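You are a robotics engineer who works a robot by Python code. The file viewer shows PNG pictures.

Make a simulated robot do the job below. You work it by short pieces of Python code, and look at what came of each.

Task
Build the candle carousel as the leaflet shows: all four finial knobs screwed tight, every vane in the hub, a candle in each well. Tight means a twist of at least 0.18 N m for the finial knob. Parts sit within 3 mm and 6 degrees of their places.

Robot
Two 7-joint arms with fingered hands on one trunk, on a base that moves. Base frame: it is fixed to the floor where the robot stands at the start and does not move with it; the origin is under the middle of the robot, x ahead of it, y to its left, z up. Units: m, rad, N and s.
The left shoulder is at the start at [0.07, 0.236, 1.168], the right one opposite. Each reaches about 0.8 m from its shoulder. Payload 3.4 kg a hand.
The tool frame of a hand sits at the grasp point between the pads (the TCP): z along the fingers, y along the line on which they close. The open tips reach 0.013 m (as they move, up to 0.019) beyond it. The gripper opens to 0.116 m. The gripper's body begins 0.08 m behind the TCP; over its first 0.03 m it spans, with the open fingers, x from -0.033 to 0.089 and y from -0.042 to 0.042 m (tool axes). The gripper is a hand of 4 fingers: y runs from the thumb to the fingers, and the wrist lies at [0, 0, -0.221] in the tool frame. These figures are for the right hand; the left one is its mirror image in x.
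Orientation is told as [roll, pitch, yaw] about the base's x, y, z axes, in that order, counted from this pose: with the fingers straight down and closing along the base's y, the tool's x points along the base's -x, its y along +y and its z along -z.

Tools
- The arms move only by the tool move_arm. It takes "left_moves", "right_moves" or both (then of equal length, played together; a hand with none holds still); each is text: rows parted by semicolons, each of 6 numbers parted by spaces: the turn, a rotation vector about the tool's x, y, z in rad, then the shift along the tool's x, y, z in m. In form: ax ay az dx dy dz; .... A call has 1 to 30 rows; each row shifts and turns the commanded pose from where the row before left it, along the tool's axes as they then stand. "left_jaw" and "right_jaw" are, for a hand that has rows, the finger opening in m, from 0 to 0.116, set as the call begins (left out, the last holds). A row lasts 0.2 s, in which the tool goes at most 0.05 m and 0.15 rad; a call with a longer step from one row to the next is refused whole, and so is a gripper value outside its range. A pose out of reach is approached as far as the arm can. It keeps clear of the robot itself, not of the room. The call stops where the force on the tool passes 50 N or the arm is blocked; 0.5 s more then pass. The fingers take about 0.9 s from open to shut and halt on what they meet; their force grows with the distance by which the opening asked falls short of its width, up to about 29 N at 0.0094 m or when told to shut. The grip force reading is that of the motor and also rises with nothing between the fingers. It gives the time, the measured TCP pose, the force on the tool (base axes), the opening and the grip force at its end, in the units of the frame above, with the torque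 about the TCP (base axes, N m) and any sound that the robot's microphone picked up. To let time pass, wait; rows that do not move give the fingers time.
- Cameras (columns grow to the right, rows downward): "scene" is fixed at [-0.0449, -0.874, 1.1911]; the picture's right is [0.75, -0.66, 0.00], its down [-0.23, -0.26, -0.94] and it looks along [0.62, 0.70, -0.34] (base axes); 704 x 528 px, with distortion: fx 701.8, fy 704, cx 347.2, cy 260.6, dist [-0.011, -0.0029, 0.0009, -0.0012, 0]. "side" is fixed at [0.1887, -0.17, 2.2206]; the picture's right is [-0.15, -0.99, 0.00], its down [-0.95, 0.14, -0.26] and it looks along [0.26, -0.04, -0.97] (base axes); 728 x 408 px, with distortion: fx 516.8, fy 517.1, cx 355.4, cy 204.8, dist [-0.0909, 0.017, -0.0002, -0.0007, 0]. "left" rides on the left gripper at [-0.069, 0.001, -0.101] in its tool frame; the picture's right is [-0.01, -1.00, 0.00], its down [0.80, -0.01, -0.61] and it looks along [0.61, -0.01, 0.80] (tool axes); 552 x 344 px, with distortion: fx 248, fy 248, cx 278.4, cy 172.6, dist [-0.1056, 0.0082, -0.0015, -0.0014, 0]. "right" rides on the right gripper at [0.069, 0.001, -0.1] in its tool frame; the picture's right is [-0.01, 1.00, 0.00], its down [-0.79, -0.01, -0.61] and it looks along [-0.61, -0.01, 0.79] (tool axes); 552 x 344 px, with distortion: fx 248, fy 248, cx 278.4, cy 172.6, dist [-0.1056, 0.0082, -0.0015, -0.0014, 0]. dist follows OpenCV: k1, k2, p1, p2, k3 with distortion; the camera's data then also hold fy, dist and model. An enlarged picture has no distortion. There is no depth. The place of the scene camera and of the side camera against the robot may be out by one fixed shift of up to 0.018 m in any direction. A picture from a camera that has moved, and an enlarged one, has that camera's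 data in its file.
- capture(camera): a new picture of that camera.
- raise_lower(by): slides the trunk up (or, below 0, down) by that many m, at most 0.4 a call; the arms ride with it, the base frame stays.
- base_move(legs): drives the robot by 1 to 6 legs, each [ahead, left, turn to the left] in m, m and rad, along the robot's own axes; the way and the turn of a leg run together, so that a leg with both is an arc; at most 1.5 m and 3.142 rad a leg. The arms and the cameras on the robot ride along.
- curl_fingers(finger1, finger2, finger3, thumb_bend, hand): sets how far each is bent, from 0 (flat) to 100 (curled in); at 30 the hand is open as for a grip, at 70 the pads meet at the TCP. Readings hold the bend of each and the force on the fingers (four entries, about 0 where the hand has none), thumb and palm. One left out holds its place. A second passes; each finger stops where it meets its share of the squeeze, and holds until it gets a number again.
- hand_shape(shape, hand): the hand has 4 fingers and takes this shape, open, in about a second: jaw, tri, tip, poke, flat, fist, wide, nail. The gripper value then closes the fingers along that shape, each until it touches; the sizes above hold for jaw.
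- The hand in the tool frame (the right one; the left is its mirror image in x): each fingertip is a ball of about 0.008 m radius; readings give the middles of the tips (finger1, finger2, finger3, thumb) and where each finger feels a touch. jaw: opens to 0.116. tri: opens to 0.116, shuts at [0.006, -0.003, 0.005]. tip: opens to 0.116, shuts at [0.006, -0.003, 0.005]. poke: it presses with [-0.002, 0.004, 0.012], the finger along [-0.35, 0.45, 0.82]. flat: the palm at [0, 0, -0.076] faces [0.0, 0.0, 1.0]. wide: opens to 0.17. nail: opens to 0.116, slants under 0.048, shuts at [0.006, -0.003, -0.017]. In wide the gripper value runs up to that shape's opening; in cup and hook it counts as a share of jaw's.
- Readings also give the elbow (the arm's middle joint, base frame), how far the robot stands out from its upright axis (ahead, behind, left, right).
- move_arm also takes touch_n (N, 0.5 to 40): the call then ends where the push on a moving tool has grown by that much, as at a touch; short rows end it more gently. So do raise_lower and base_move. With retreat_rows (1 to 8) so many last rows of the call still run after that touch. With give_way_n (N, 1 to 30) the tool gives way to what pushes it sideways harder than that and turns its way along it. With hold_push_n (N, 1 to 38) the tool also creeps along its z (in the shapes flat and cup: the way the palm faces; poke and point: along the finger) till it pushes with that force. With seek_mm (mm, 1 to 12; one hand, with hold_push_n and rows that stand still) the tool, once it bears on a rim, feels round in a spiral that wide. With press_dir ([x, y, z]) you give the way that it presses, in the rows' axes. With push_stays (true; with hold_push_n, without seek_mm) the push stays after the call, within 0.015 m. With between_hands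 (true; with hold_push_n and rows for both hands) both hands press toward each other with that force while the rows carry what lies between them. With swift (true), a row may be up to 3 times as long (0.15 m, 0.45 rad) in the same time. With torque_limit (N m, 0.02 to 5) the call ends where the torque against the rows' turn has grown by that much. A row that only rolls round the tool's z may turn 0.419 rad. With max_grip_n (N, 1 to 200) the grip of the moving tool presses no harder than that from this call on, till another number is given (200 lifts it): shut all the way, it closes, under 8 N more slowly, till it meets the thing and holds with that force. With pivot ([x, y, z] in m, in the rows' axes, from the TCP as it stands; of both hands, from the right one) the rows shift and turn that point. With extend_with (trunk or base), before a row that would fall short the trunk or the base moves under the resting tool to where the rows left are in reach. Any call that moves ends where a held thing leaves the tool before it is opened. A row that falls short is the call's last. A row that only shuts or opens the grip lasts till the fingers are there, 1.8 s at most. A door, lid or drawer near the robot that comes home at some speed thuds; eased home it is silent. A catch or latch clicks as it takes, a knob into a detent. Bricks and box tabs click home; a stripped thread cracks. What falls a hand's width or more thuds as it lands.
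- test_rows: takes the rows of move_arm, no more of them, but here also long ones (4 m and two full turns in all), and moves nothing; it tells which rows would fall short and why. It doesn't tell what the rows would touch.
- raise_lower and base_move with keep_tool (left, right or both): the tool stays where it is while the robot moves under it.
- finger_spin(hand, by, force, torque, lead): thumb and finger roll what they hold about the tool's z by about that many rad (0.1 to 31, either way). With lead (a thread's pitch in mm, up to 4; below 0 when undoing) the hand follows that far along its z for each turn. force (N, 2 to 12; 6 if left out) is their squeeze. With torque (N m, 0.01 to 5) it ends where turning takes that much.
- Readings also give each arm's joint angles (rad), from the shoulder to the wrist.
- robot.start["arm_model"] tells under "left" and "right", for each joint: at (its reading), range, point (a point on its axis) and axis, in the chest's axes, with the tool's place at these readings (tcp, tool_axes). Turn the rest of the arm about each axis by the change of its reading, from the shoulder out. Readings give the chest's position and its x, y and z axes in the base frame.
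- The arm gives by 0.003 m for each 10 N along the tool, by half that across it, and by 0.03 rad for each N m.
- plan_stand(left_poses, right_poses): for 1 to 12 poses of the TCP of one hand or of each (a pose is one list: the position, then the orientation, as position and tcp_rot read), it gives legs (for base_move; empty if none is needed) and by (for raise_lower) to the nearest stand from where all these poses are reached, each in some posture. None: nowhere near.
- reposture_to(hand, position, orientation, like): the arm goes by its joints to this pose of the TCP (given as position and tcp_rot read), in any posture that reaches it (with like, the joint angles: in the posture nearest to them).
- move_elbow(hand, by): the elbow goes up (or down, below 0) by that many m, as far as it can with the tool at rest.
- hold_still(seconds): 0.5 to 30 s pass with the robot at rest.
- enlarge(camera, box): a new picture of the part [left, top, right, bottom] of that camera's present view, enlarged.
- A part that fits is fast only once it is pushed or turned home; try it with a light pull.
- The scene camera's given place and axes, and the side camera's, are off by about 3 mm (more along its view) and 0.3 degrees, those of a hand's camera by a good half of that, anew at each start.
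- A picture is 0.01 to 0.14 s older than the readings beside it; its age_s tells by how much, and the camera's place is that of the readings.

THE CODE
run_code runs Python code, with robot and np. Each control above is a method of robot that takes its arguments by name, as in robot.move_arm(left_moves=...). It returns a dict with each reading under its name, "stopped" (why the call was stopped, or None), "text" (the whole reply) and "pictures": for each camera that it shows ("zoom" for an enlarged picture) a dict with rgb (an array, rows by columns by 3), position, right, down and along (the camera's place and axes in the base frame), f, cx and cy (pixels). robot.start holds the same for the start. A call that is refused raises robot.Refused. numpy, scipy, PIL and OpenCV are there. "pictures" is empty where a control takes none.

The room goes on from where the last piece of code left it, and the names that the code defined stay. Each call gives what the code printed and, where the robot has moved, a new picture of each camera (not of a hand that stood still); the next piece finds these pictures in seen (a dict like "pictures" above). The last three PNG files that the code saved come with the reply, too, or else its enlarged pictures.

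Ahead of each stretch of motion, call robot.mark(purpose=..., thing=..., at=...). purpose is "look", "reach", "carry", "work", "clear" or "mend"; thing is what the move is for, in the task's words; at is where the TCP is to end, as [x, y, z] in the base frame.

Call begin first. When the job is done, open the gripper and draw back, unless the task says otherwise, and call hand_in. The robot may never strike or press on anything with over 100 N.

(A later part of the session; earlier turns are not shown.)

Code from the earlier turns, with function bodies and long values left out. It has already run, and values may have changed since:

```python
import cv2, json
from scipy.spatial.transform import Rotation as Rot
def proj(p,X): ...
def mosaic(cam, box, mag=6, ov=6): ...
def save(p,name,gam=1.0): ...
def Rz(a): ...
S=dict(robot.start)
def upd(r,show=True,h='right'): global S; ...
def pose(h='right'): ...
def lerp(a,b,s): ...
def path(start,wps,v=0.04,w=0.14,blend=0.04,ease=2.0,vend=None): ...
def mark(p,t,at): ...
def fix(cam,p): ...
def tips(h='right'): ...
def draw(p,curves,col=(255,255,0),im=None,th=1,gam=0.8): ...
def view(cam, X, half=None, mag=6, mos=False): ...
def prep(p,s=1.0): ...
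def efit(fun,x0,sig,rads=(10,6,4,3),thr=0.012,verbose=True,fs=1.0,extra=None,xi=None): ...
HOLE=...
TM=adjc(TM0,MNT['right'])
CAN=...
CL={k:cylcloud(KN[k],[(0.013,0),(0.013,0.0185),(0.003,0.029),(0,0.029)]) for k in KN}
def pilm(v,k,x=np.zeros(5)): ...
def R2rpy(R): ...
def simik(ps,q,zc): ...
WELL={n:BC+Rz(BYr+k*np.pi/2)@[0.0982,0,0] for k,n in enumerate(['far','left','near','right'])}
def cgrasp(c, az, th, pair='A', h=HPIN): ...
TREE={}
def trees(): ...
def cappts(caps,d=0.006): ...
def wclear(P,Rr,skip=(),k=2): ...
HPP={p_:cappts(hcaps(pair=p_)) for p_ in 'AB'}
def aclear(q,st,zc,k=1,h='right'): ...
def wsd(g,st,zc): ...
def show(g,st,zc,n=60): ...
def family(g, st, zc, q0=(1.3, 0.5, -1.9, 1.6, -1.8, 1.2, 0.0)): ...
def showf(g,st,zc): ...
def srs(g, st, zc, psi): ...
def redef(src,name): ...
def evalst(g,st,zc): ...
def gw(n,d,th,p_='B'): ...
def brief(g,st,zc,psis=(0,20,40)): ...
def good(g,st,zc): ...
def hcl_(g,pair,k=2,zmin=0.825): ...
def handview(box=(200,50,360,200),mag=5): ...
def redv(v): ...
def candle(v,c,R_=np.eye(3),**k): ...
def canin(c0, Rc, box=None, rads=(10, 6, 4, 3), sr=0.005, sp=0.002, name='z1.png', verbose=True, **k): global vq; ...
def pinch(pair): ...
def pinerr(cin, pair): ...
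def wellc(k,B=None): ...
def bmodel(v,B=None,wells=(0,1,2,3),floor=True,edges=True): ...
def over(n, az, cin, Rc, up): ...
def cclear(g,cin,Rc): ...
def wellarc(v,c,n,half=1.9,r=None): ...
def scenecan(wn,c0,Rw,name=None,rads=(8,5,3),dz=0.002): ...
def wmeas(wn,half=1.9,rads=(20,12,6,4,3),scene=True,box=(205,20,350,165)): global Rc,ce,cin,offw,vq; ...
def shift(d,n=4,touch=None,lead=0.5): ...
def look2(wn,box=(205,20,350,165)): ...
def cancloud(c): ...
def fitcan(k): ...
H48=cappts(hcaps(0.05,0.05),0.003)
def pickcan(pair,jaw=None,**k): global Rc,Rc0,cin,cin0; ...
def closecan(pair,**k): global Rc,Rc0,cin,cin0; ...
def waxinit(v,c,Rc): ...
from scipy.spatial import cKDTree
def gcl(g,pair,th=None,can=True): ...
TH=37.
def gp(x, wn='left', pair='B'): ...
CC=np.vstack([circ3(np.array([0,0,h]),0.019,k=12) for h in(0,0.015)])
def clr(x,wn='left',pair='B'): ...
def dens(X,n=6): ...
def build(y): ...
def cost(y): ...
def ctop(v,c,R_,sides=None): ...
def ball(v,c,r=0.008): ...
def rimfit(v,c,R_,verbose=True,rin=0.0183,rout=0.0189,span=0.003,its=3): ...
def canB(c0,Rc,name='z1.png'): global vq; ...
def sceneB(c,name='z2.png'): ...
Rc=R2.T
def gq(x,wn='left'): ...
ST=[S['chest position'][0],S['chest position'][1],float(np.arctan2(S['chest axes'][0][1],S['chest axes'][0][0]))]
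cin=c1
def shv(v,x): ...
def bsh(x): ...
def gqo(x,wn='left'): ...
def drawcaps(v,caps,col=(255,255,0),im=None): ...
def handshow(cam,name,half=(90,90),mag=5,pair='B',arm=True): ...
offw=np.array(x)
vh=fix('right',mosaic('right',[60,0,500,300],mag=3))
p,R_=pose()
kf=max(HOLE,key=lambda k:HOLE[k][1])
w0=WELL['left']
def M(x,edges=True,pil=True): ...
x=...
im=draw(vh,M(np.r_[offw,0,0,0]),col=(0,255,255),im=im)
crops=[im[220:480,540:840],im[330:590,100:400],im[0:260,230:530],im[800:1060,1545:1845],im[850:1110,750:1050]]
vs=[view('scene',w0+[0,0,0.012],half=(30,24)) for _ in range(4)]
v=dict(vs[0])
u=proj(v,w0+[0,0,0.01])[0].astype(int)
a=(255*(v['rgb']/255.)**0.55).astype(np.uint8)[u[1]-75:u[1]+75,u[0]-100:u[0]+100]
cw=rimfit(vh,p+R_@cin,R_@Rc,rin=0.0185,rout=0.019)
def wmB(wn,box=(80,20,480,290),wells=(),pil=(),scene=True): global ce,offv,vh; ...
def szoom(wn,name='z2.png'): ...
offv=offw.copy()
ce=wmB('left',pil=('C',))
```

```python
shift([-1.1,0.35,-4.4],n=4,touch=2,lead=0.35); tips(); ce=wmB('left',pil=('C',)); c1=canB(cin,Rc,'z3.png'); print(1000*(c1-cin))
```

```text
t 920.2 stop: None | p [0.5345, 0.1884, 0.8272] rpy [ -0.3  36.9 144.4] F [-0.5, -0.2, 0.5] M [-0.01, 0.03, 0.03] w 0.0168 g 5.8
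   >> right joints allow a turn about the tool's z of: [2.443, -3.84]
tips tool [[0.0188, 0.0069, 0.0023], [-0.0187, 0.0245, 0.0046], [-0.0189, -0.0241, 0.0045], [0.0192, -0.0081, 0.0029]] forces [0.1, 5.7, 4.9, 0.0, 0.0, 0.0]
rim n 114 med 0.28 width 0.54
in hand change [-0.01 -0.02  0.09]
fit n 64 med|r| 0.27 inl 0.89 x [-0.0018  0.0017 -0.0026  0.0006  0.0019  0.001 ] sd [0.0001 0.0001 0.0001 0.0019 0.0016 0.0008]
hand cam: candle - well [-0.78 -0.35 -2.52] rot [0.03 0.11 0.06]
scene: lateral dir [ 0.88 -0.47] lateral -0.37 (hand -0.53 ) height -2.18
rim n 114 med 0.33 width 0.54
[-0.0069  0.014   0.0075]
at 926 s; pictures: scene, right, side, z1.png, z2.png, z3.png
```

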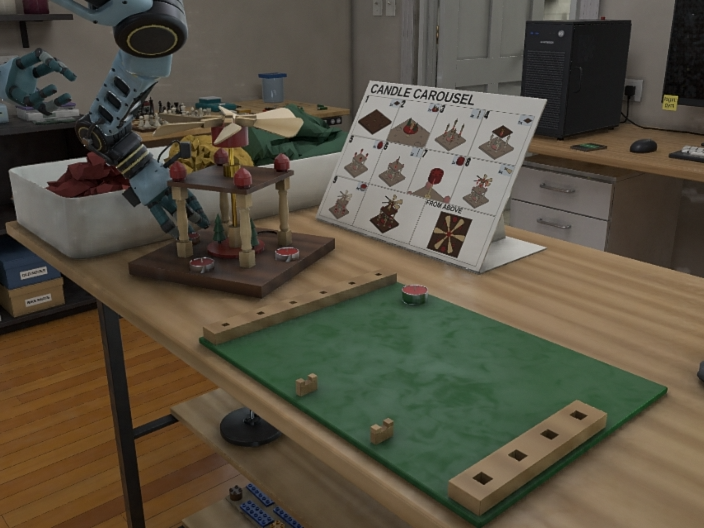

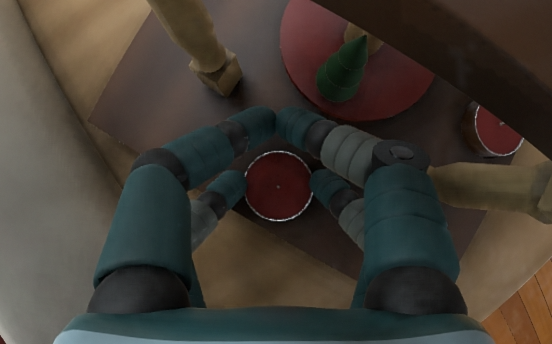

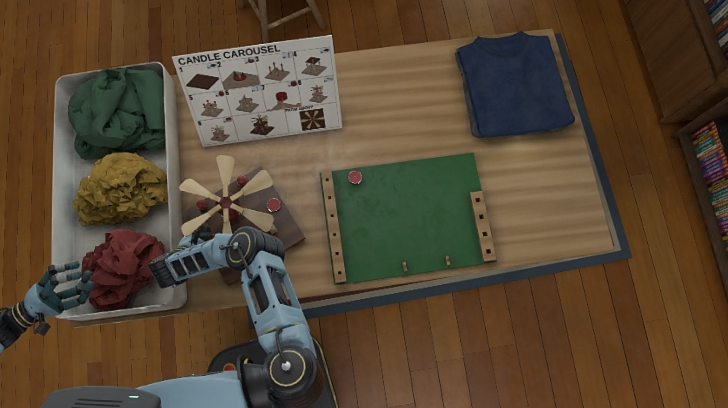

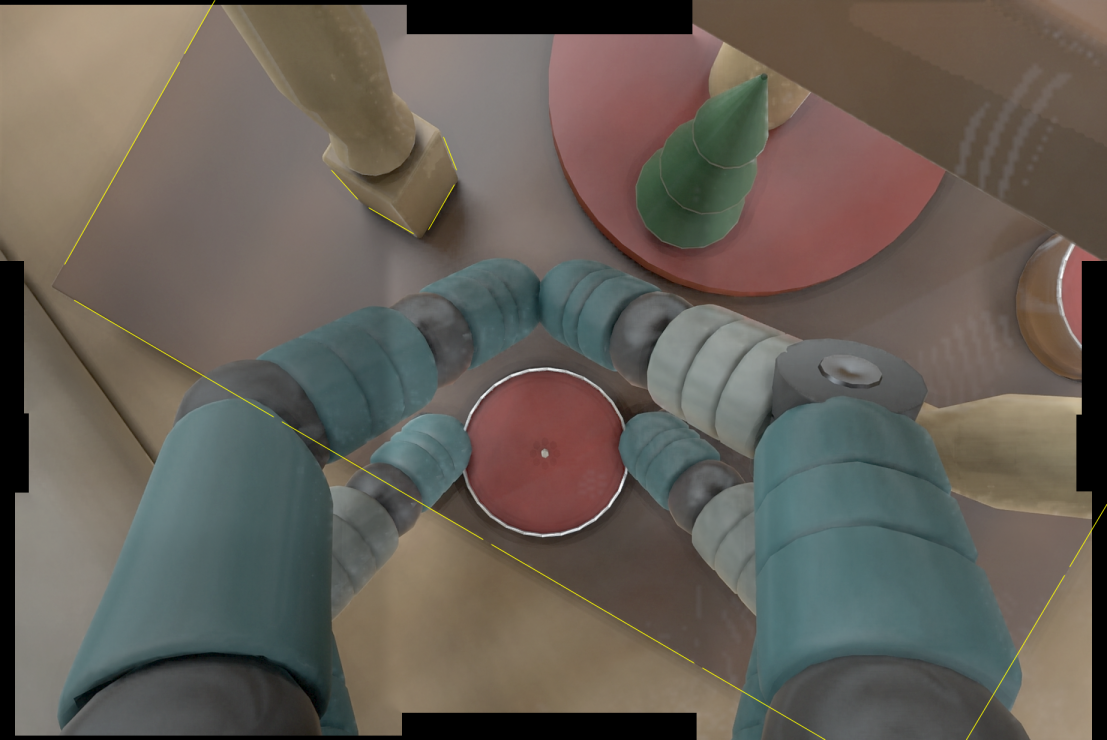

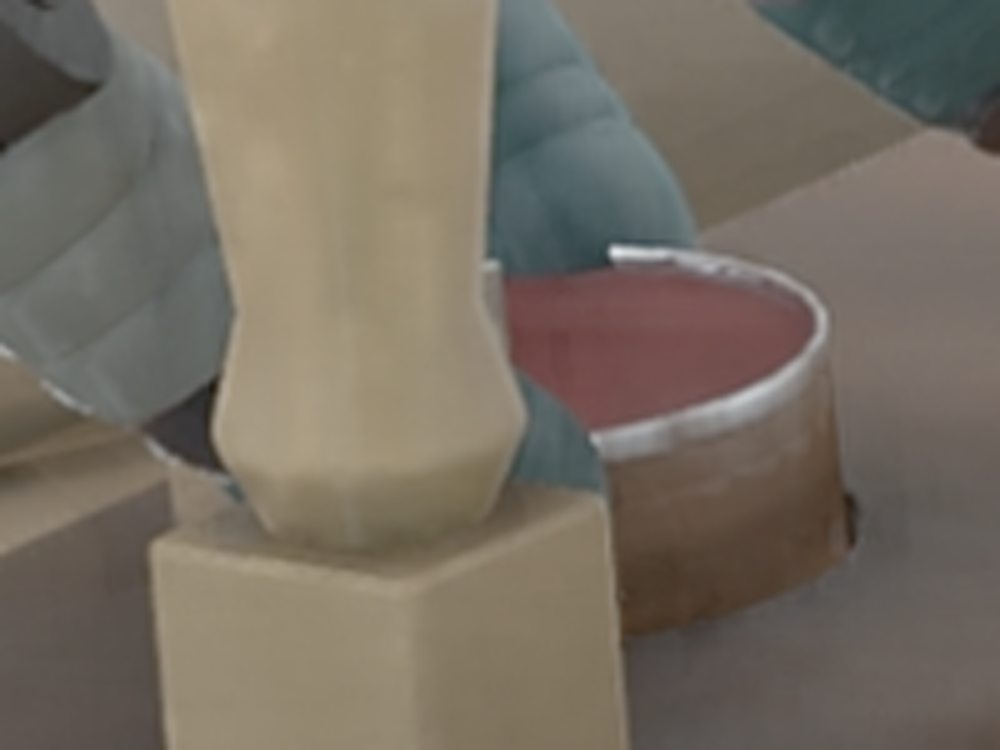

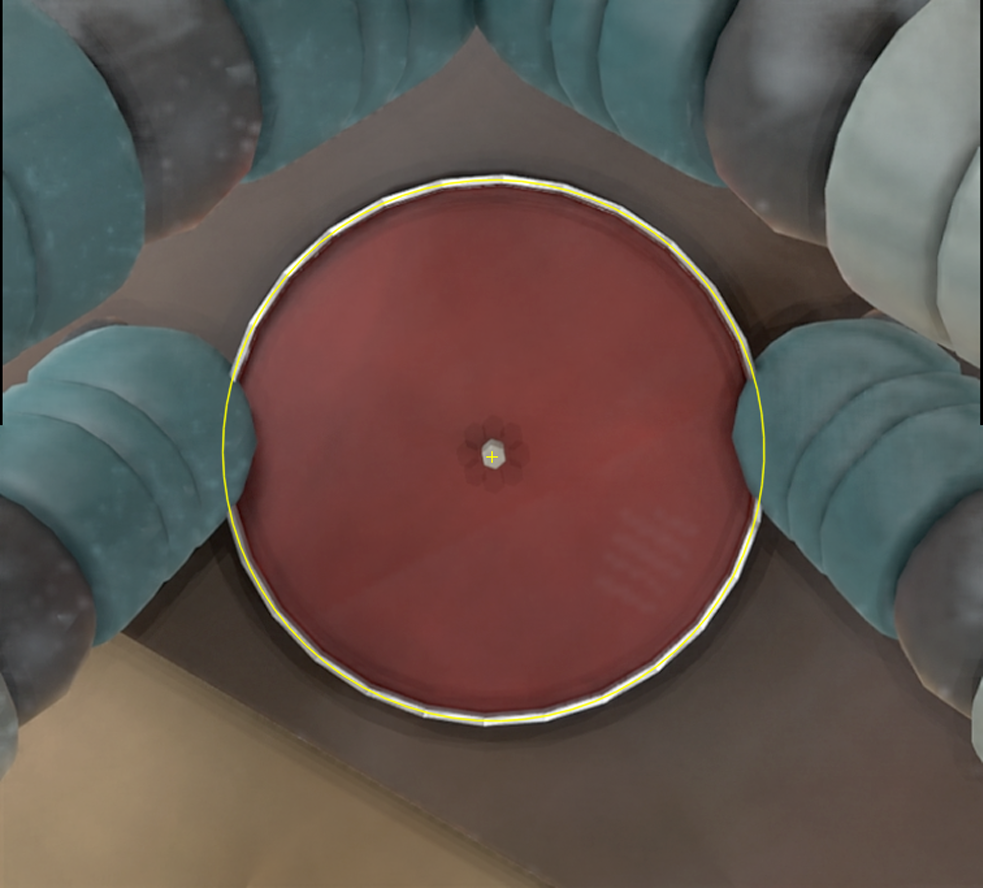

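```python
mark('clear','candle',pose()[0]+[-0.14,-0.012,0.052])
upd(robot.curl_fingers(finger2=54.5,finger3=54.5,hand='right')); tips(); ce=wmB('left',pil=('C',)); c1=canB(cin,Rc,'z3.png'); print(1000*pose()[1]@(c1-cin))
```

```text
t 927.5 stop: None | p [0.5344, 0.1889, 0.8272] rpy [ -0.3  36.9 144.4] F [0.1, 0.0, -0.1] M [-0.02, -0.03, -0.02] w 0.0 g 0.1
tips tool [[0.0188, 0.0069, 0.0023], [-0.0192, 0.0317, 0.005], [-0.0189, -0.03, 0.0053], [0.0192, -0.0081, 0.0029]] forces [0.1, 0.6, 0.1, 0.1, 0.1, 0.0]
rim n 120 med 0.23 width 0.54
in hand change [ 0.61 -0.2  -1.04]
fit n 74 med|r| 0.31 inl 0.72 x [-0.0019  0.0014 -0.0026 -0.0003  0.0025  0.0009] sd [0.0001 0.0001 0.0001 0.0019 0.0016 0.0008]
hand cam: candle - well [-0.22 -0.37 -3.59] rot [-0.02  0.14  0.05]
scene: lateral dir [ 0.88 -0.47] lateral 0.19 (hand -0.03 ) height -3.51
rim n 120 med 0.32 width 0.54
[ 0.6154 -0.1856 -1.1157]
at 927 s; pictures: scene, right, side, z1.png, z2.png, z3.png
```

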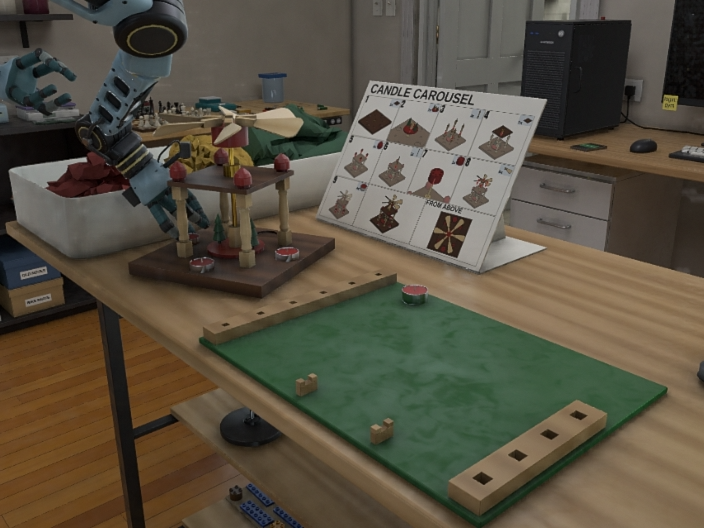

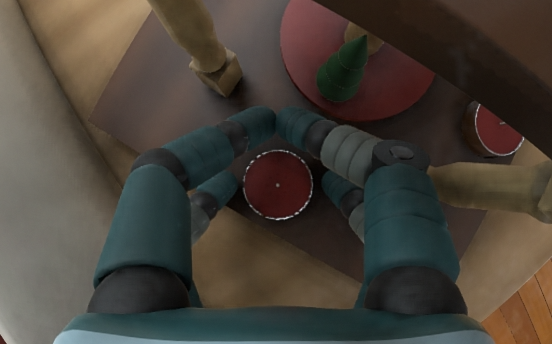

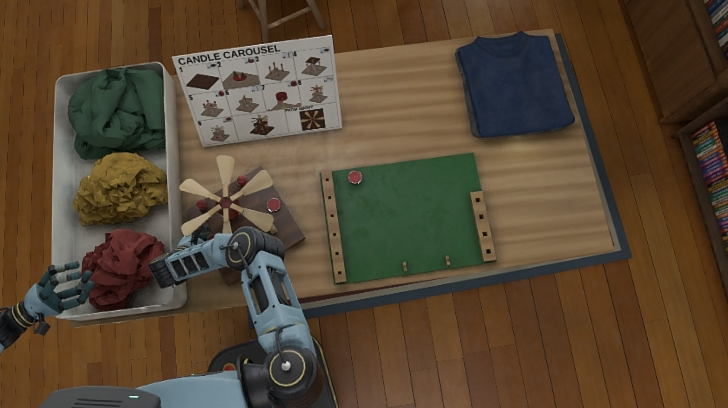

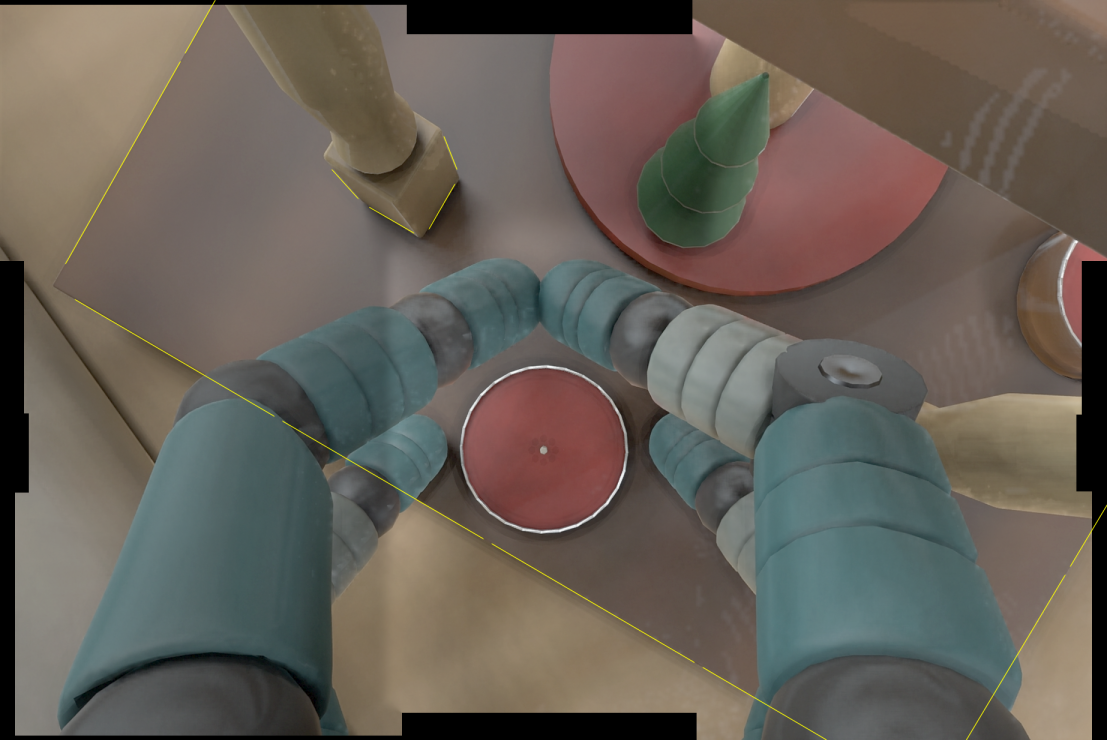

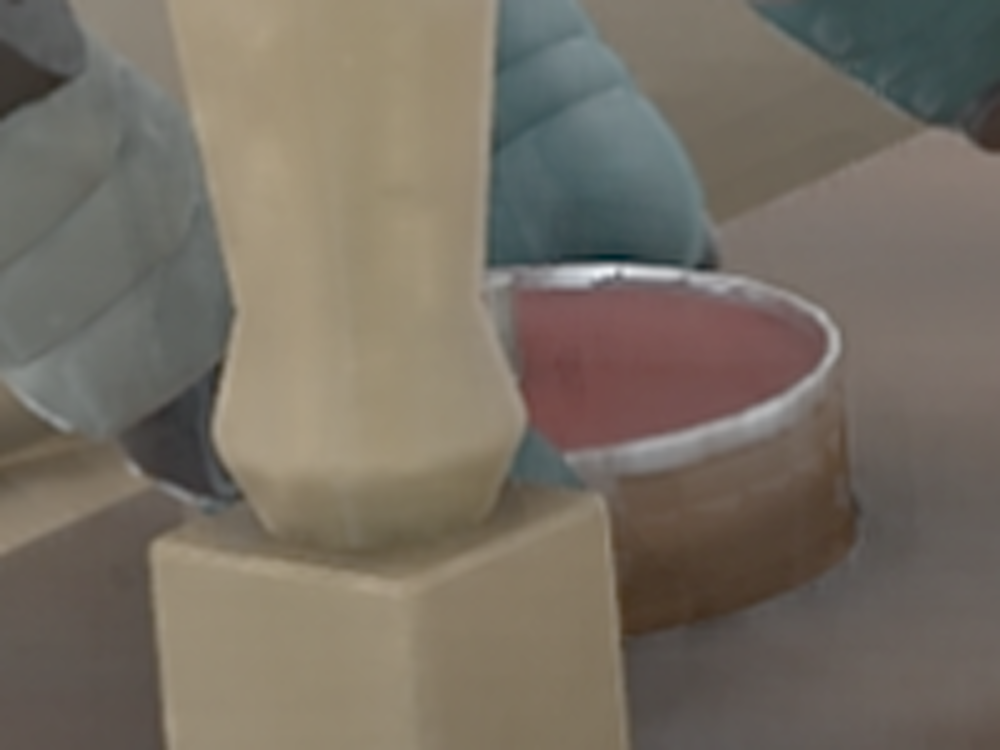

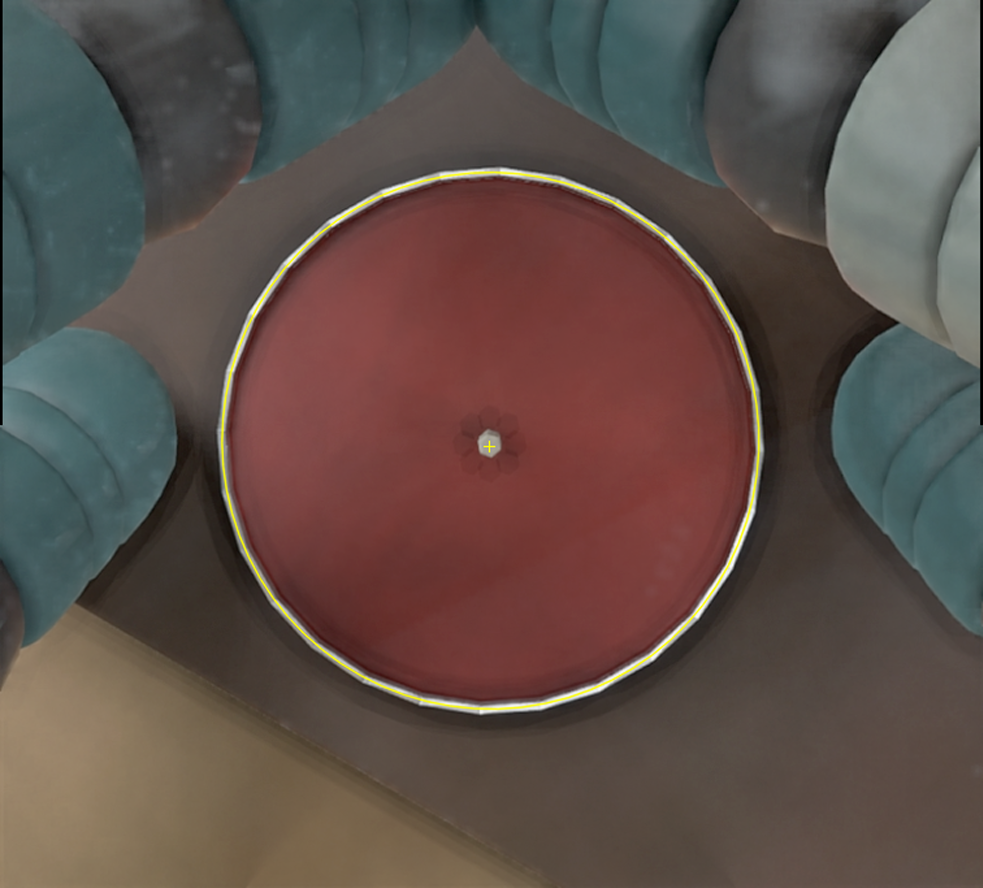

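```python
CL['wleft']=cancloud(WELL['left']+[0,0,-0.0036]); trees(); LOC=cKDTree(np.vstack([CL[n] for n in TREE if n not in('base','cD')])); ALLT=LOC
for pair in 'AB':
    for th in (34,38,42,46):
        print(pair,th,[(d,hcl_(gw('far',d,th,pair),pair,2)) for d in (-40,-32,-24,-10)])
print(CL['leaf'].min(0),CL['leaf'].max(0))
for st in ([0.2,0,0.8],[0.2,-0.05,0.8],[0.18,-0.05,0.6],[0.2,-0.02,0.5],[0.2,0,1.05]):
    print(st)
    for pair,th in (('A',38),('A',42),('B',38),('B',42)):
        print('   ',pair,th,brief(gw('far',-32,th,pair),st,1.29,psis=(-20,0,20,40)))
```

```text
A 34 [(-40, [('pillars', 2), ('deck', 7)]), (-32, [('deck', 8), ('pillars', 9)]), (-24, [('deck', 8), ('pillars', 12)]), (-10, [('deck', 8), ('pillars', 9)])]
A 38 [(-40, [('pillars', 3), ('deck', 14)]), (-32, [('pillars', 11), ('deck', 15)]), (-24, [('pillars', 11), ('trees', 14)]), (-10, [('pillars', 11), ('trees', 14)])]
A 42 [(-40, [('pillars', 5), ('trees', 16)]), (-32, [('pillars', 12), ('trees', 17)]), (-24, [('pillars', 11), ('trees', 16)]), (-10, [('pillars', 13), ('trees', 16)])]
A 46 [(-40, [('pillars', 6), ('trees', 19)]), (-32, [('pillars', 12), ('trees', 18)]), (-24, [('pillars', 11), ('trees', 17)]), (-10, [('pillars', 15), ('trees', 17)])]
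B 34 [(-40, [('pillars', 1), ('deck', 8)]), (-32, [('deck', 7), ('pillars', 9)]), (-24, [('deck', 7), ('pillars', 11)]), (-10, [('deck', 7), ('pillars', 9)])]
B 38 [(-40, [('pillars', 3), ('deck', 13)]), (-32, [('pillars', 11), ('deck', 13)]), (-24, [('pillars', 11), ('deck', 13)]), (-10, [('pillars', 10), ('deck', 13)])]
B 42 [(-40, [('pillars', 4), ('trees', 16)]), (-32, [('pillars', 12), ('trees', 16)]), (-24, [('pillars', 10), ('trees', 15)]), (-10, [('pillars', 12), ('trees', 15)])]
B 46 [(-40, [('pillars', 6), ('trees', 18)]), (-32, [('pillars', 11), ('trees', 18)]), (-24, [('pillars', 11), ('trees', 17)]), (-10, [('pillars', 14), ('trees', 17)])]
[ 0.8176 -0.2085  0.7832] [0.9715 0.2119 1.0457]
[0.2, 0, 0.8]
    A 38 D 0.524 [0.7, 0.7, -1.0, 1.1, -1.5, 1.5, -0.5] c16 m0.52 | [0.9, 0.7, -1.4, 1.1, -1.2, 1.3, -0.5] c24 m0.69 | [1.1, 0.7, -1.9, 1.1, -0.9, 1.2, -0.6] c28 m0.68 | [1.3, 0.6, -2.3, 1.1, -0.5, 1.1, -0.7] c29 m0.26
    A 42 D 0.537 [0.7, 0.6, -1.0, 1.0, -1.5, 1.5, -0.5] c21 m0.48 | [0.9, 0.7, -1.4, 1.0, -1.2, 1.4, -0.6] c28 m0.63 | [1.1, 0.7, -1.9, 1.0, -0.8, 1.3, -0.7] c33 m0.71 | [1.3, 0.6, -2.3, 1.0, -0.5, 1.2, -0.8] c35 m0.29
    B 38 D 0.524 [0.7, 0.7, -1.0, 1.1, -1.5, 1.5, 2.7] c16 m0.33 | [0.9, 0.7, -1.4, 1.1, -1.2, 1.3, 2.6] c24 m0.36 | [1.1, 0.7, -1.9, 1.1, -0.9, 1.2, 2.6] c28 m0.45 | [1.4, 0.6, -2.3, 1.1, -0.5, 1.1, 2.4] c29 m0.26
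    B 42 D 0.537 [0.7, 0.6, -1.0, 1.0, -1.5, 1.5, 2.6] c21 m0.40 | [0.9, 0.7, -1.4, 1.0, -1.2, 1.4, 2.6] c28 m0.44 | [1.1, 0.7, -1.9, 1.0, -0.8, 1.3, 2.5] c33 m0.53 | [1.3, 0.6, -2.3, 1.0, -0.5, 1.2, 2.3] c35 m0.29
[0.2, -0.05, 0.8]
    A 38 D 0.549 [0.8, 0.5, -1.1, 0.8, -1.5, 1.5, -0.5] c15 m0.54 | [1.0, 0.5, -1.5, 0.8, -1.2, 1.3, -0.5] c21 m0.67 | [1.2, 0.5, -1.9, 0.8, -0.8, 1.2, -0.6] c25 m0.66 | [1.3, 0.4, -2.3, 0.8, -0.4, 1.1, -0.7] c26 m0.28
    A 42 D 0.562 [0.8, 0.4, -1.1, 0.7, -1.4, 1.5, -0.6] c19 m0.49 | [1.0, 0.5, -1.5, 0.7, -1.1, 1.4, -0.6] c23 m0.60 | [1.1, 0.5, -1.9, 0.7, -0.7, 1.3, -0.7] c26 m0.66 | [1.2, 0.4, -2.3, 0.7, -0.4, 1.3, -0.8] c27 m0.31
    B 38 D 0.549 [0.8, 0.5, -1.1, 0.8, -1.5, 1.5, 2.6] c15 m0.36 | [1.0, 0.5, -1.5, 0.8, -1.2, 1.3, 2.6] c21 m0.39 | [1.2, 0.5, -1.9, 0.8, -0.8, 1.2, 2.5] c25 m0.47 | [1.3, 0.5, -2.3, 0.8, -0.4, 1.1, 2.4] c26 m0.28
    B 42 D 0.561 [0.8, 0.4, -1.1, 0.7, -1.4, 1.5, 2.6] c19 m0.45 | [1.0, 0.5, -1.5, 0.7, -1.1, 1.4, 2.5] c24 m0.49 | [1.1, 0.5, -1.9, 0.7, -0.7, 1.3, 2.4] c27 m0.55 | [1.2, 0.4, -2.3, 0.7, -0.4, 1.3, 2.3] c27 m0.31
[0.18, -0.05, 0.6]
    A 38 out of reach
    A 42 out of reach
    B 38 out of reach
    B 42 out of reach
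[0.2, -0.02, 0.5]
    A 38 out of reach
    A 42 out of reach
    B 38 out of reach
    B 42 out of reach
[0.2, 0, 1.05]
    A 38 D 0.485 [0.1, 0.9, -0.4, 1.4, -1.6, 1.5, -0.4] c18 m0.52 | [0.4, 1.1, -0.9, 1.4, -1.3, 1.3, -0.5] c29 m0.73 | [0.9, 1.1, -1.6, 1.4, -1.0, 1.1, -0.5] c33 m0.91 | [1.3, 1.1, -2.3, 1.4, -0.6, 0.9, -0.7] c36 m0.29
    A 42 D 0.499 [0.2, 0.9, -0.4, 1.3, -1.5, 1.5, -0.5] c24 m0.48 | [0.4, 1.0, -0.9, 1.3, -1.2, 1.3, -0.5] c34 m0.67 | [0.8, 1.1, -1.5, 1.3, -0.9, 1.2, -0.6] c41 m0.84 | [1.3, 1.0, -2.2, 1.3, -0.6, 1.0, -0.8] c44 m0.36
    B 38 D 0.485 [0.1, 0.9, -0.4, 1.4, -1.6, 1.5, 2.7] c18 m0.29 | [0.4, 1.1, -0.9, 1.4, -1.3, 1.3, 2.7] c28 m0.31 | [0.9, 1.1, -1.6, 1.4, -1.0, 1.1, 2.6] c33 m0.40 | [1.3, 1.1, -2.3, 1.4, -0.6, 0.9, 2.4] c36 m0.29
    B 42 D 0.498 [0.2, 0.9, -0.4, 1.3, -1.5, 1.5, 2.7] c24 m0.35 | [0.4, 1.0, -0.9, 1.3, -1.2, 1.3, 2.6] c34 m0.38 | [0.8, 1.1, -1.5, 1.3, -0.9, 1.2, 2.5] c41 m0.48 | [1.3, 1.0, -2.2, 1.3, -0.6, 1.0, 2.4] c44 m0.36
at 927 s; pictures: none, as the robot has not moved
```

```python
THF=42.
def clrF(x): 
    g=gp(x,'far','A'); c=WELL['far']+0.001*np.array(x[:3]); return min(gcl(g,'A'),LOC.query(CC+c)[0].min())
for X_ in ([[0,0,7,-8,THF],[25,0,13,-8,THF],[55,-15,24,-15,THF],[68,-70,40,-25,THF],[50,-200,60,-35,THF]],
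           [[0,0,7,-8,THF],[20,3,13,-8,THF],[48,-8,24,-18,THF],[62,-60,40,-28,THF],[50,-200,60,-35,THF]]):
    print()
    for x_ in dens(np.array(X_,float),3):
        g=gp(x_,'far','A'); print(np.round(x_[:4]),hcl_(g,'A',3),[round(wsd(g,st,1.29),3) for st in([0.2,0,0.9],[0.2,0,1.0],[0.22,0,1.0],[0.2,0.03,1.0])])
```

```text
[ 0.  0.  7. -8.] [('pillars', 12), ('trees', 17), ('deck', 22)] [np.float64(0.515), np.float64(0.5), np.float64(0.486), np.float64(0.489)]
[ 8.  0.  9. -8.] [('pillars', 12), ('trees', 24), ('deck', 27)] [np.float64(0.52), np.float64(0.504), np.float64(0.49), np.float64(0.493)]
[17.  0. 11. -8.] [('pillars', 15), ('deck', 31), ('trees', 31)] [np.float64(0.525), np.float64(0.509), np.float64(0.495), np.float64(0.498)]
[25.  0. 13. -8.] [('pillars', 19), ('deck', 35), ('table', 36)] [np.float64(0.53), np.float64(0.514), np.float64(0.5), np.float64(0.504)]
[ 35.  -5.  17. -10.] [('pillars', 23), ('deck', 37), ('table', 39)] [np.float64(0.53), np.float64(0.515), np.float64(0.5), np.float64(0.505)]
[ 45. -10.  20. -13.] [('pillars', 28), ('leaf', 34), ('deck', 39)] [np.float64(0.531), np.float64(0.516), np.float64(0.501), np.float64(0.507)]
[ 55. -15.  24. -15.] [('leaf', 28), ('pillars', 34), ('deck', 41)] [np.float64(0.532), np.float64(0.518), np.float64(0.502), np.float64(0.509)]
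[ 59. -33.  29. -18.] [('leaf', 29), ('pillars', 31), ('deck', 34)] [np.float64(0.522), np.float64(0.509), np.float64(0.493), np.float64(0.501)]
[ 64. -52.  35. -22.] [('leaf', 29), ('pillars', 30), ('deck', 32)] [np.float64(0.513), np.float64(0.501), np.float64(0.485), np.float64(0.495)]
[ 68. -70.  40. -25.] [('leaf', 30), ('pillars', 30), ('deck', 37)] [np.float64(0.505), np.float64(0.494), np.float64(0.477), np.float64(0.489)]
[  62. -113.   47.  -28.] [('pillars', 36), ('leaf', 41), ('deck', 43)] [np.float64(0.485), np.float64(0.476), np.float64(0.459), np.float64(0.474)]
[  56. -157.   53.  -32.] [('leaf', 52), ('deck', 60), ('pillars', 61)] [np.float64(0.469), np.float64(0.462), np.float64(0.445), np.float64(0.464)]
[  50. -200.   60.  -35.] [('leaf', 64), ('rack', 77), ('table', 83)] [np.float64(0.458), np.float64(0.454), np.float64(0.437), np.float64(0.459)]

[ 0.  0.  7. -8.] [('pillars', 12), ('trees', 17), ('deck', 22)] [np.float64(0.515), np.float64(0.5), np.float64(0.486), np.float64(0.489)]
[ 7.  1.  9. -8.] [('pillars', 13), ('trees', 23), ('deck', 26)] [np.float64(0.519), np.float64(0.504), np.float64(0.489), np.float64(0.493)]
[13.  2. 11. -8.] [('pillars', 15), ('trees', 29), ('deck', 29)] [np.float64(0.523), np.float64(0.508), np.float64(0.493), np.float64(0.497)]
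[20.  3. 13. -8.] [('pillars', 19), ('deck', 33), ('table', 36)] [np.float64(0.527), np.float64(0.512), np.float64(0.497), np.float64(0.501)]
[ 29.  -1.  17. -11.] [('pillars', 21), ('deck', 34), ('table', 39)] [np.float64(0.526), np.float64(0.511), np.float64(0.497), np.float64(0.501)]
[ 39.  -4.  20. -15.] [('pillars', 25), ('deck', 36), ('leaf', 41)] [np.float64(0.526), np.float64(0.511), np.float64(0.496), np.float64(0.501)]
[ 48.  -8.  24. -18.] [('pillars', 30), ('leaf', 36), ('deck', 38)] [np.float64(0.525), np.float64(0.511), np.float64(0.495), np.float64(0.502)]
[ 53. -25.  29. -21.] [('pillars', 25), ('deck', 31), ('leaf', 36)] [np.float64(0.515), np.float64(0.502), np.float64(0.486), np.float64(0.494)]
[ 57. -43.  35. -25.] [('pillars', 24), ('deck', 26), ('knobs', 37)] [np.float64(0.506), np.float64(0.494), np.float64(0.478), np.float64(0.488)]
[ 62. -60.  40. -28.] [('pillars', 26), ('deck', 27), ('leaf', 38)] [np.float64(0.498), np.float64(0.487), np.float64(0.47), np.float64(0.482)]
[  58. -107.   47.  -30.] [('pillars', 29), ('deck', 39), ('leaf', 46)] [np.float64(0.48), np.float64(0.47), np.float64(0.454), np.float64(0.469)]
[  54. -153.   53.  -33.] [('leaf', 55), ('pillars', 57), ('deck', 57)] [np.float64(0.466), np.float64(0.459), np.float64(0.443), np.float64(0.461)]
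[  50. -200.   60.  -35.] [('leaf', 64), ('rack', 77), ('table', 83)] [np.float64(0.458), np.float64(0.454), np.float64(0.437), np.float64(0.459)]
at 927 s; pictures: none, as the robot has not moved
```

```python
q0=np.array(S['right_joint angles']); zc=S['chest position'][2]; p,R_=pose(); STa=list(ST); STb=[0.2,0.0,0.9]
offw=WELL['left']+[-0.0007,-0.0003,-0.0024]-(p+R_@cin); print('offw',1000*offw)
def ride(g,a,b):
    Q=Rz(b[2]-a[2]); return (np.r_[b[:2],0]+Q@(g[0]-np.r_[a[:2],0]),Q@g[1])
GD=cgrasp(CAN['cD'],-35,THF,'A'); hD=(GD[0]+[-0.03,-0.02,0.085],GD[1]); side=ride(hD,STb,STa); print(side[0],R2rpy(side[1]))
wps=[gqo(x_)+(b,) for x_,b in (([-1.5,1.5,8,145,TH],0.005),([-22,11.5,15,145,TH],0.012),([-48,10,21,144,TH],0.012))]+[gqo([-75,2,31,144,TH])]
psR=path(pose(),wps,v=0.009,ease=1.2)
def hall(g,pair,k=3): P=g[0]+offw+HPP[pair][0]@g[1].T; return wclear(P,HPP[pair][1],('base',),k)
for g in psR: print(np.round(g[0],3),hall(g,'B'))
a=psR[-1]; w1=gqo([-150,-20,55,140,TH]); w2=(np.array([0.35,-0.02,0.90]),lerp(w1,side,0.25)[1])
psT=path(a,[w1+(0.04,),w2+(0.08,),side],v=0.04,ease=1.5); Q=simik(psR+psT,q0,zc)
for g,q in zip(psT,Q[len(psR):]): print(np.round(g[0],3),wclear(g[0]+offw+H48[0]@g[1].T,H48[1],(),2),aclear(q[:7],ST,zc),np.round(q,2))
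print(len(psR),len(psT))
```

```text
offw [-0.4862  0.3106 -2.1404]
[ 0.194  -0.2743  0.9009] [ 0.     -0.733   1.7796]
[0.534 0.19  0.831] [('wleft', 2), ('pillars', 12), ('tub', 13)]
[0.532 0.192 0.838] [('wleft', 5), ('pillars', 12), ('tub', 14)]
[0.525 0.195 0.841] [('wleft', 8), ('pillars', 10), ('tub', 12)]
[0.518 0.198 0.843] [('pillars', 10), ('tub', 10), ('wleft', 11)]
[0.51  0.2   0.845] [('tub', 9), ('pillars', 11), ('wleft', 14)]
[0.502 0.2   0.847] [('tub', 9), ('pillars', 14), ('wleft', 17)]
[0.494 0.199 0.849] [('tub', 10), ('pillars', 16), ('wleft', 21)]
[0.486 0.198 0.851] [('tub', 12), ('pillars', 19), ('wleft', 25)]
[0.478 0.196 0.854] [('tub', 14), ('pillars', 21), ('m2', 28)]
[0.47  0.194 0.857] [('tub', 16), ('pillars', 21), ('m2', 30)]
[0.463 0.192 0.859] [('tub', 18), ('pillars', 22), ('deck', 33)]
[0.46  0.191 0.861] [('tub', 19), ('pillars', 22), ('deck', 34)]
[0.446 0.187 0.865] [('tub', 22), ('pillars', 26)] [('tub', 62)] [ 1.26  0.04 -2.1   1.63 -2.29  1.63  1.07  0.  ]
[0.419 0.179 0.874] [('tub', 31), ('m3', 39)] [('tub', 77)] [ 1.26  0.05 -2.1   1.73 -2.28  1.7   1.16  0.  ]
[0.389 0.158 0.883] [('m3', 44), ('pillars', 50)] [('m3', 86)] [ 1.26  0.11 -2.1   1.88 -2.28  1.76  1.26  0.  ]
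[0.376 0.123 0.888] [('m3', 43), ('deck', 47)] [('m3', 94)] [ 1.28  0.25 -2.12  2.05 -2.31  1.73  1.33  0.  ]
[0.369 0.086 0.891] [('m3', 52), ('deck', 53)] [('m3', 106)] [ 1.32  0.42 -2.16  2.2  -2.36  1.66  1.35  0.  ]
[0.363 0.049 0.894] [('m3', 70), ('deck', 74)] [('m3', 111)] [ 1.37  0.61 -2.23  2.33 -2.43  1.57  1.34  0.  ]
[0.353 0.013 0.897] [('m3', 90), ('table', 91)] [('m3', 118)] [ 1.44  0.83 -2.32  2.44 -2.52  1.45  1.29  0.  ]
[ 0.341 -0.023  0.899] [('table', 94), ('rack', 108)] [('m3', 124)] [ 1.34  1.13 -2.24  2.46 -2.58  1.34  1.09  0.01]
[ 0.325 -0.057  0.9  ] [('table', 97), ('rack', 98)] [('m4', 149)] [ 1.09  1.45 -1.99  2.46 -2.52  1.13  0.81  0.02]
[ 0.308 -0.089  0.9  ] [('rack', 94), ('table', 100)] [('m4', 188)] [ 0.86  1.72 -1.79  2.46 -2.37  0.86  0.58  0.02]
[ 0.289 -0.119  0.9  ] [('rack', 90), ('table', 105)] [('m4', 237)] [ 0.77  1.92 -1.76  2.46 -2.17  0.66  0.37  0.  ]
[ 0.271 -0.149  0.9  ] [('rack', 95), ('table', 103)] [('m4', 274)] [ 0.68  2.03 -1.73  2.38 -1.76  0.51 -0.03  0.  ]
[ 0.253 -0.179  0.901] [('table', 101), ('rack', 107)] [('cr0', 272)] [ 0.7   2.07 -1.78  2.23 -1.24  0.54 -0.54  0.  ]
[ 0.234 -0.209  0.901] [('table', 114), ('rack', 128)] [('cr0', 266)] [ 0.8   2.08 -1.9   2.06 -0.94  0.7  -0.86  0.  ]
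[ 0.216 -0.238  0.901] [('cr0', 143), ('rack', 154)] [('cr0', 263)] [ 0.89  2.06 -2.    1.86 -0.74  0.89 -1.05  0.  ]
[ 0.201 -0.262  0.901] [('cr0', 141), ('cr2', 172)] [('cr2', 256)] [ 0.94  2.   -2.09  1.68 -0.62  1.04 -1.16  0.  ]
[ 0.194 -0.274  0.901] [('cr0', 142), ('cr2', 171)] [('cr2', 249)] [ 0.96  1.97 -2.14  1.58 -0.56  1.12 -1.21  0.  ]
12 17
at 927 s; pictures: none, as the robot has not moved
```

```python
hD=(np.array([0.685,-0.215,0.895]),GD[1]); side=ride(hD,STb,STa); print(side[0])
w1=gqo([-145,-22,50,140,TH]); w2=(np.array([0.385,0.0,0.88]),lerp(w1,side,0.15)[1]); w3=(np.array([0.375,-0.19,0.885]),lerp(w1,side,0.62)[1])
psT=path(a,[w1+(0.04,),w2+(0.08,),w3+(0.08,),side],v=0.04,ease=1.5); Q=simik(psR+psT,q0,zc)
for g,q in zip(psT,Q[len(psR):]): print(np.round(g[0],3),wclear(g[0]+offw+H48[0]@g[1].T,H48[1],(),2),aclear(q[:7],ST,zc),np.round(q,2))
th=STb[2]-STa[2]; d=Rz(-STa[2])@np.r_[np.array(STb[:2])-STa[:2],0]; leg=(th/2)/np.sin(th/2)*(Rz(-th/2)@d); print('leg',leg,th)
qL=np.array(S['left_joint angles'])
for s in np.linspace(0.001,1,7):
    t=s*th; dd=Rz(STa[2])@(np.sin(t/2)/(t/2)*(Rz(t/2)@leg)*s); st=[STa[0]+dd[0],STa[1]+dd[1],STa[2]+t]; g=ride(side,STa,st); gl=ride(pose('left'),STa,st)
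    print(np.round(st,3),np.round(g[0],3),wclear(g[0]+H48[0]@g[1].T,H48[1],(),2),aclear(Q[-1,:7],st,zc),'left',np.round(gl[0],3),aclear(qL,st,zc,h='left'))
ST=STb; XF=np.array([[0,0,-3,-8,THF],[0,0,7,-8,THF],[22,2,13,-8,THF],[52,-12,24,-16,THF],[66,-66,40,-26,THF],[45,-200,60,-35,THF]],float)
ps=path(hD,[GD])+path(GD,[(GD[0]+[0,0,0.04],GD[1]),gp(XF[-1],'far','A')])+[gp(x_,'far','A') for x_ in dens(XF[::-1],3)]
Q2=simik(ps,Q[-1,:7],zc)
for g,q in list(zip(ps,Q2))[::2]: print(np.round(g[0],3),aclear(q[:7],ST,zc),np.round(q,2))
ST=STa
```

```text
[ 0.2584 -0.3069  0.895 ]
[0.446 0.186 0.864] [('tub', 23), ('pillars', 26)] [('tub', 61)] [ 1.26  0.04 -2.1   1.63 -2.29  1.63  1.07  0.  ]
[0.418 0.176 0.872] [('tub', 33), ('m3', 37)] [('tub', 76)] [ 1.25  0.06 -2.1   1.73 -2.28  1.7   1.16  0.  ]
[0.392 0.149 0.879] [('m3', 37), ('pillars', 42)] [('m3', 83)] [ 1.26  0.14 -2.11  1.89 -2.29  1.74  1.26  0.  ]
[0.388 0.11  0.88 ] [('m3', 33), ('deck', 35)] [('m3', 87)] [ 1.29  0.29 -2.15  2.04 -2.34  1.69  1.3   0.  ]
[0.387 0.072 0.88 ] [('deck', 43), ('m3', 45)] [('m3', 94)] [ 1.34  0.45 -2.21  2.16 -2.4   1.62  1.31  0.  ]
[0.386 0.033 0.88 ] [('deck', 59), ('m3', 66)] [('m3', 87)] [ 1.39  0.63 -2.28  2.26 -2.47  1.52  1.28  0.  ]
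[ 0.384 -0.006  0.881] [('table', 74), ('deck', 76)] [('m3', 90)] [ 1.47  0.86 -2.36  2.34 -2.54  1.37  1.21  0.  ]
[ 0.383 -0.044  0.881] [('table', 76), ('rack', 77)] [('m3', 115)] [ 1.57  1.12 -2.46  2.38 -2.56  1.19  1.06  0.  ]
[ 0.381 -0.082  0.882] [('rack', 63), ('table', 79)] [('m4', 133)] [ 1.67  1.44 -2.52  2.37 -2.47  1.03  0.76  0.  ]
[ 0.379 -0.119  0.883] [('rack', 61), ('table', 82)] [('m4', 165)] [ 1.73  1.71 -2.49  2.3  -2.24  0.95  0.38  0.  ]
[ 0.373 -0.154  0.884] [('rack', 67), ('table', 82)] [('m4', 198)] [ 1.73  1.87 -2.41  2.19 -1.95  0.94  0.04  0.  ]
[ 0.361 -0.187  0.886] [('rack', 73), ('table', 81)] [('m4', 235)] [ 1.72  1.96 -2.35  2.06 -1.68  0.97 -0.24  0.  ]
[ 0.343 -0.218  0.888] [('table', 81), ('rack', 84)] [('cr0', 240)] [ 1.73  2.02 -2.32  1.92 -1.46  1.06 -0.46  0.  ]
[ 0.318 -0.247  0.89 ] [('table', 82), ('cr0', 90)] [('cr0', 235)] [ 1.74  2.06 -2.32  1.76 -1.29  1.17 -0.64  0.  ]
[ 0.291 -0.274  0.892] [('cr0', 80), ('table', 87)] [('cr2', 226)] [ 1.77  2.07 -2.36  1.58 -1.15  1.3  -0.78  0.  ]
[ 0.269 -0.296  0.894] [('cr0', 85), ('table', 87)] [('cr2', 220)] [ 1.8   2.05 -2.42  1.41 -1.05  1.41 -0.89  0.  ]
[ 0.258 -0.307  0.895] [('table', 87), ('cr0', 92)] [('cr2', 219)] [ 1.83  2.03 -2.47  1.31 -1.    1.47 -0.94  0.  ]
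leg [ 0.0395 -0.2372  0.    ] 0.7511446666149573
[0.051 0.181 0.15 ] [ 0.259 -0.307  0.895] [('table', 89), ('cr0', 92)] [('cr2', 219)] left [0.428 0.445 1.064] [('tub', 82)]
[0.065 0.144 0.275] [ 0.333 -0.314  0.895] [('cr0', 65), ('table', 89)] [('cr2', 204)] left [0.407 0.453 1.064] [('tub', 105)]
[0.085 0.109 0.4  ] [ 0.407 -0.313  0.895] [('cr0', 66), ('table', 89)] [('cr2', 215)] left [0.385 0.458 1.064] [('tub', 135)]
[0.108 0.076 0.525] [ 0.481 -0.301  0.895] [('table', 89), ('cr0', 93)] [('prack', 225)] left [0.363 0.46  1.064] [('tub', 166)]
[0.136 0.047 0.65 ] [ 0.552 -0.281  0.895] [('table', 89), ('cD', 91)] [('table', 228)] left [0.34  0.46  1.064] [('tub', 198)]
[0.166 0.022 0.775] [ 0.621 -0.252  0.895] [('cD', 62), ('table', 89)] [('leaf', 204)] left [0.318 0.457 1.064] [('tub', 231)]
[ 0.2 -0.   0.9] [ 0.685 -0.215  0.895] [('cD', 68), ('rack', 80)] [('leaf', 123)] left [0.296 0.451 1.064] [('tub', 262)]
[ 0.681 -0.215  0.886] [('leaf', 122)] [ 1.85  2.02 -2.51  1.31 -0.99  1.45 -0.96  0.  ]
[ 0.659 -0.215  0.842] [('leaf', 121)] [ 2.34  2.39 -2.49  1.26 -1.55  1.7  -0.9   0.  ]
[ 0.646 -0.215  0.816] [('leaf', 118)] [ 2.41  2.45 -2.52  1.21 -1.64  1.7  -0.95  0.  ]
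[ 0.647 -0.21   0.849] [('leaf', 132)] [ 2.33  2.46 -2.43  1.35 -1.61  1.75 -0.86  0.  ]
[ 0.664 -0.146  0.869] [('leaf', 107)] [ 2.41  2.43 -2.48  1.49 -1.59  1.75 -0.66  0.  ]
[ 0.681 -0.079  0.882] [('leaf', 92)] [ 2.67  2.52 -2.52  1.54 -1.75  1.88 -0.5   0.  ]
[ 0.69  -0.046  0.889] [('leaf', 96)] [ 2.71  2.52 -2.52  1.58 -1.74  1.88 -0.43  0.02]
[ 0.696 -0.002  0.882] [('leaf', 104)] [ 2.73  2.52 -2.52  1.64 -1.72  1.87 -0.4   0.06]
[0.71  0.087 0.869] [('leaf', 122)] [ 2.74  2.52 -2.52  1.74 -1.69  1.81 -0.37  0.13]
[0.7   0.121 0.858] [('leaf', 141)] [ 2.68  2.52 -2.52  1.84 -1.68  1.77 -0.4   0.17]
[0.685 0.143 0.849] [('m5', 142)] [ 2.61  2.52 -2.52  1.92 -1.65  1.73 -0.45  0.2 ]
[0.665 0.151 0.842] [('m5', 128)] [ 2.46  2.52 -2.52  1.96 -1.61  1.59 -0.55  0.22]
[0.65  0.15  0.838] [('m5', 121)] [ 2.41  2.52 -2.52  2.   -1.6   1.56 -0.54  0.22]
[0.643 0.149 0.833] [('m5', 118)] [ 2.38  2.52 -2.52  2.02 -1.6   1.53 -0.55  0.22]
[0.643 0.149 0.826] [('m5', 117)] [ 2.37  2.52 -2.52  2.02 -1.61  1.53 -0.55  0.23]
at 927 s; pictures: none, as the robot has not moved
```

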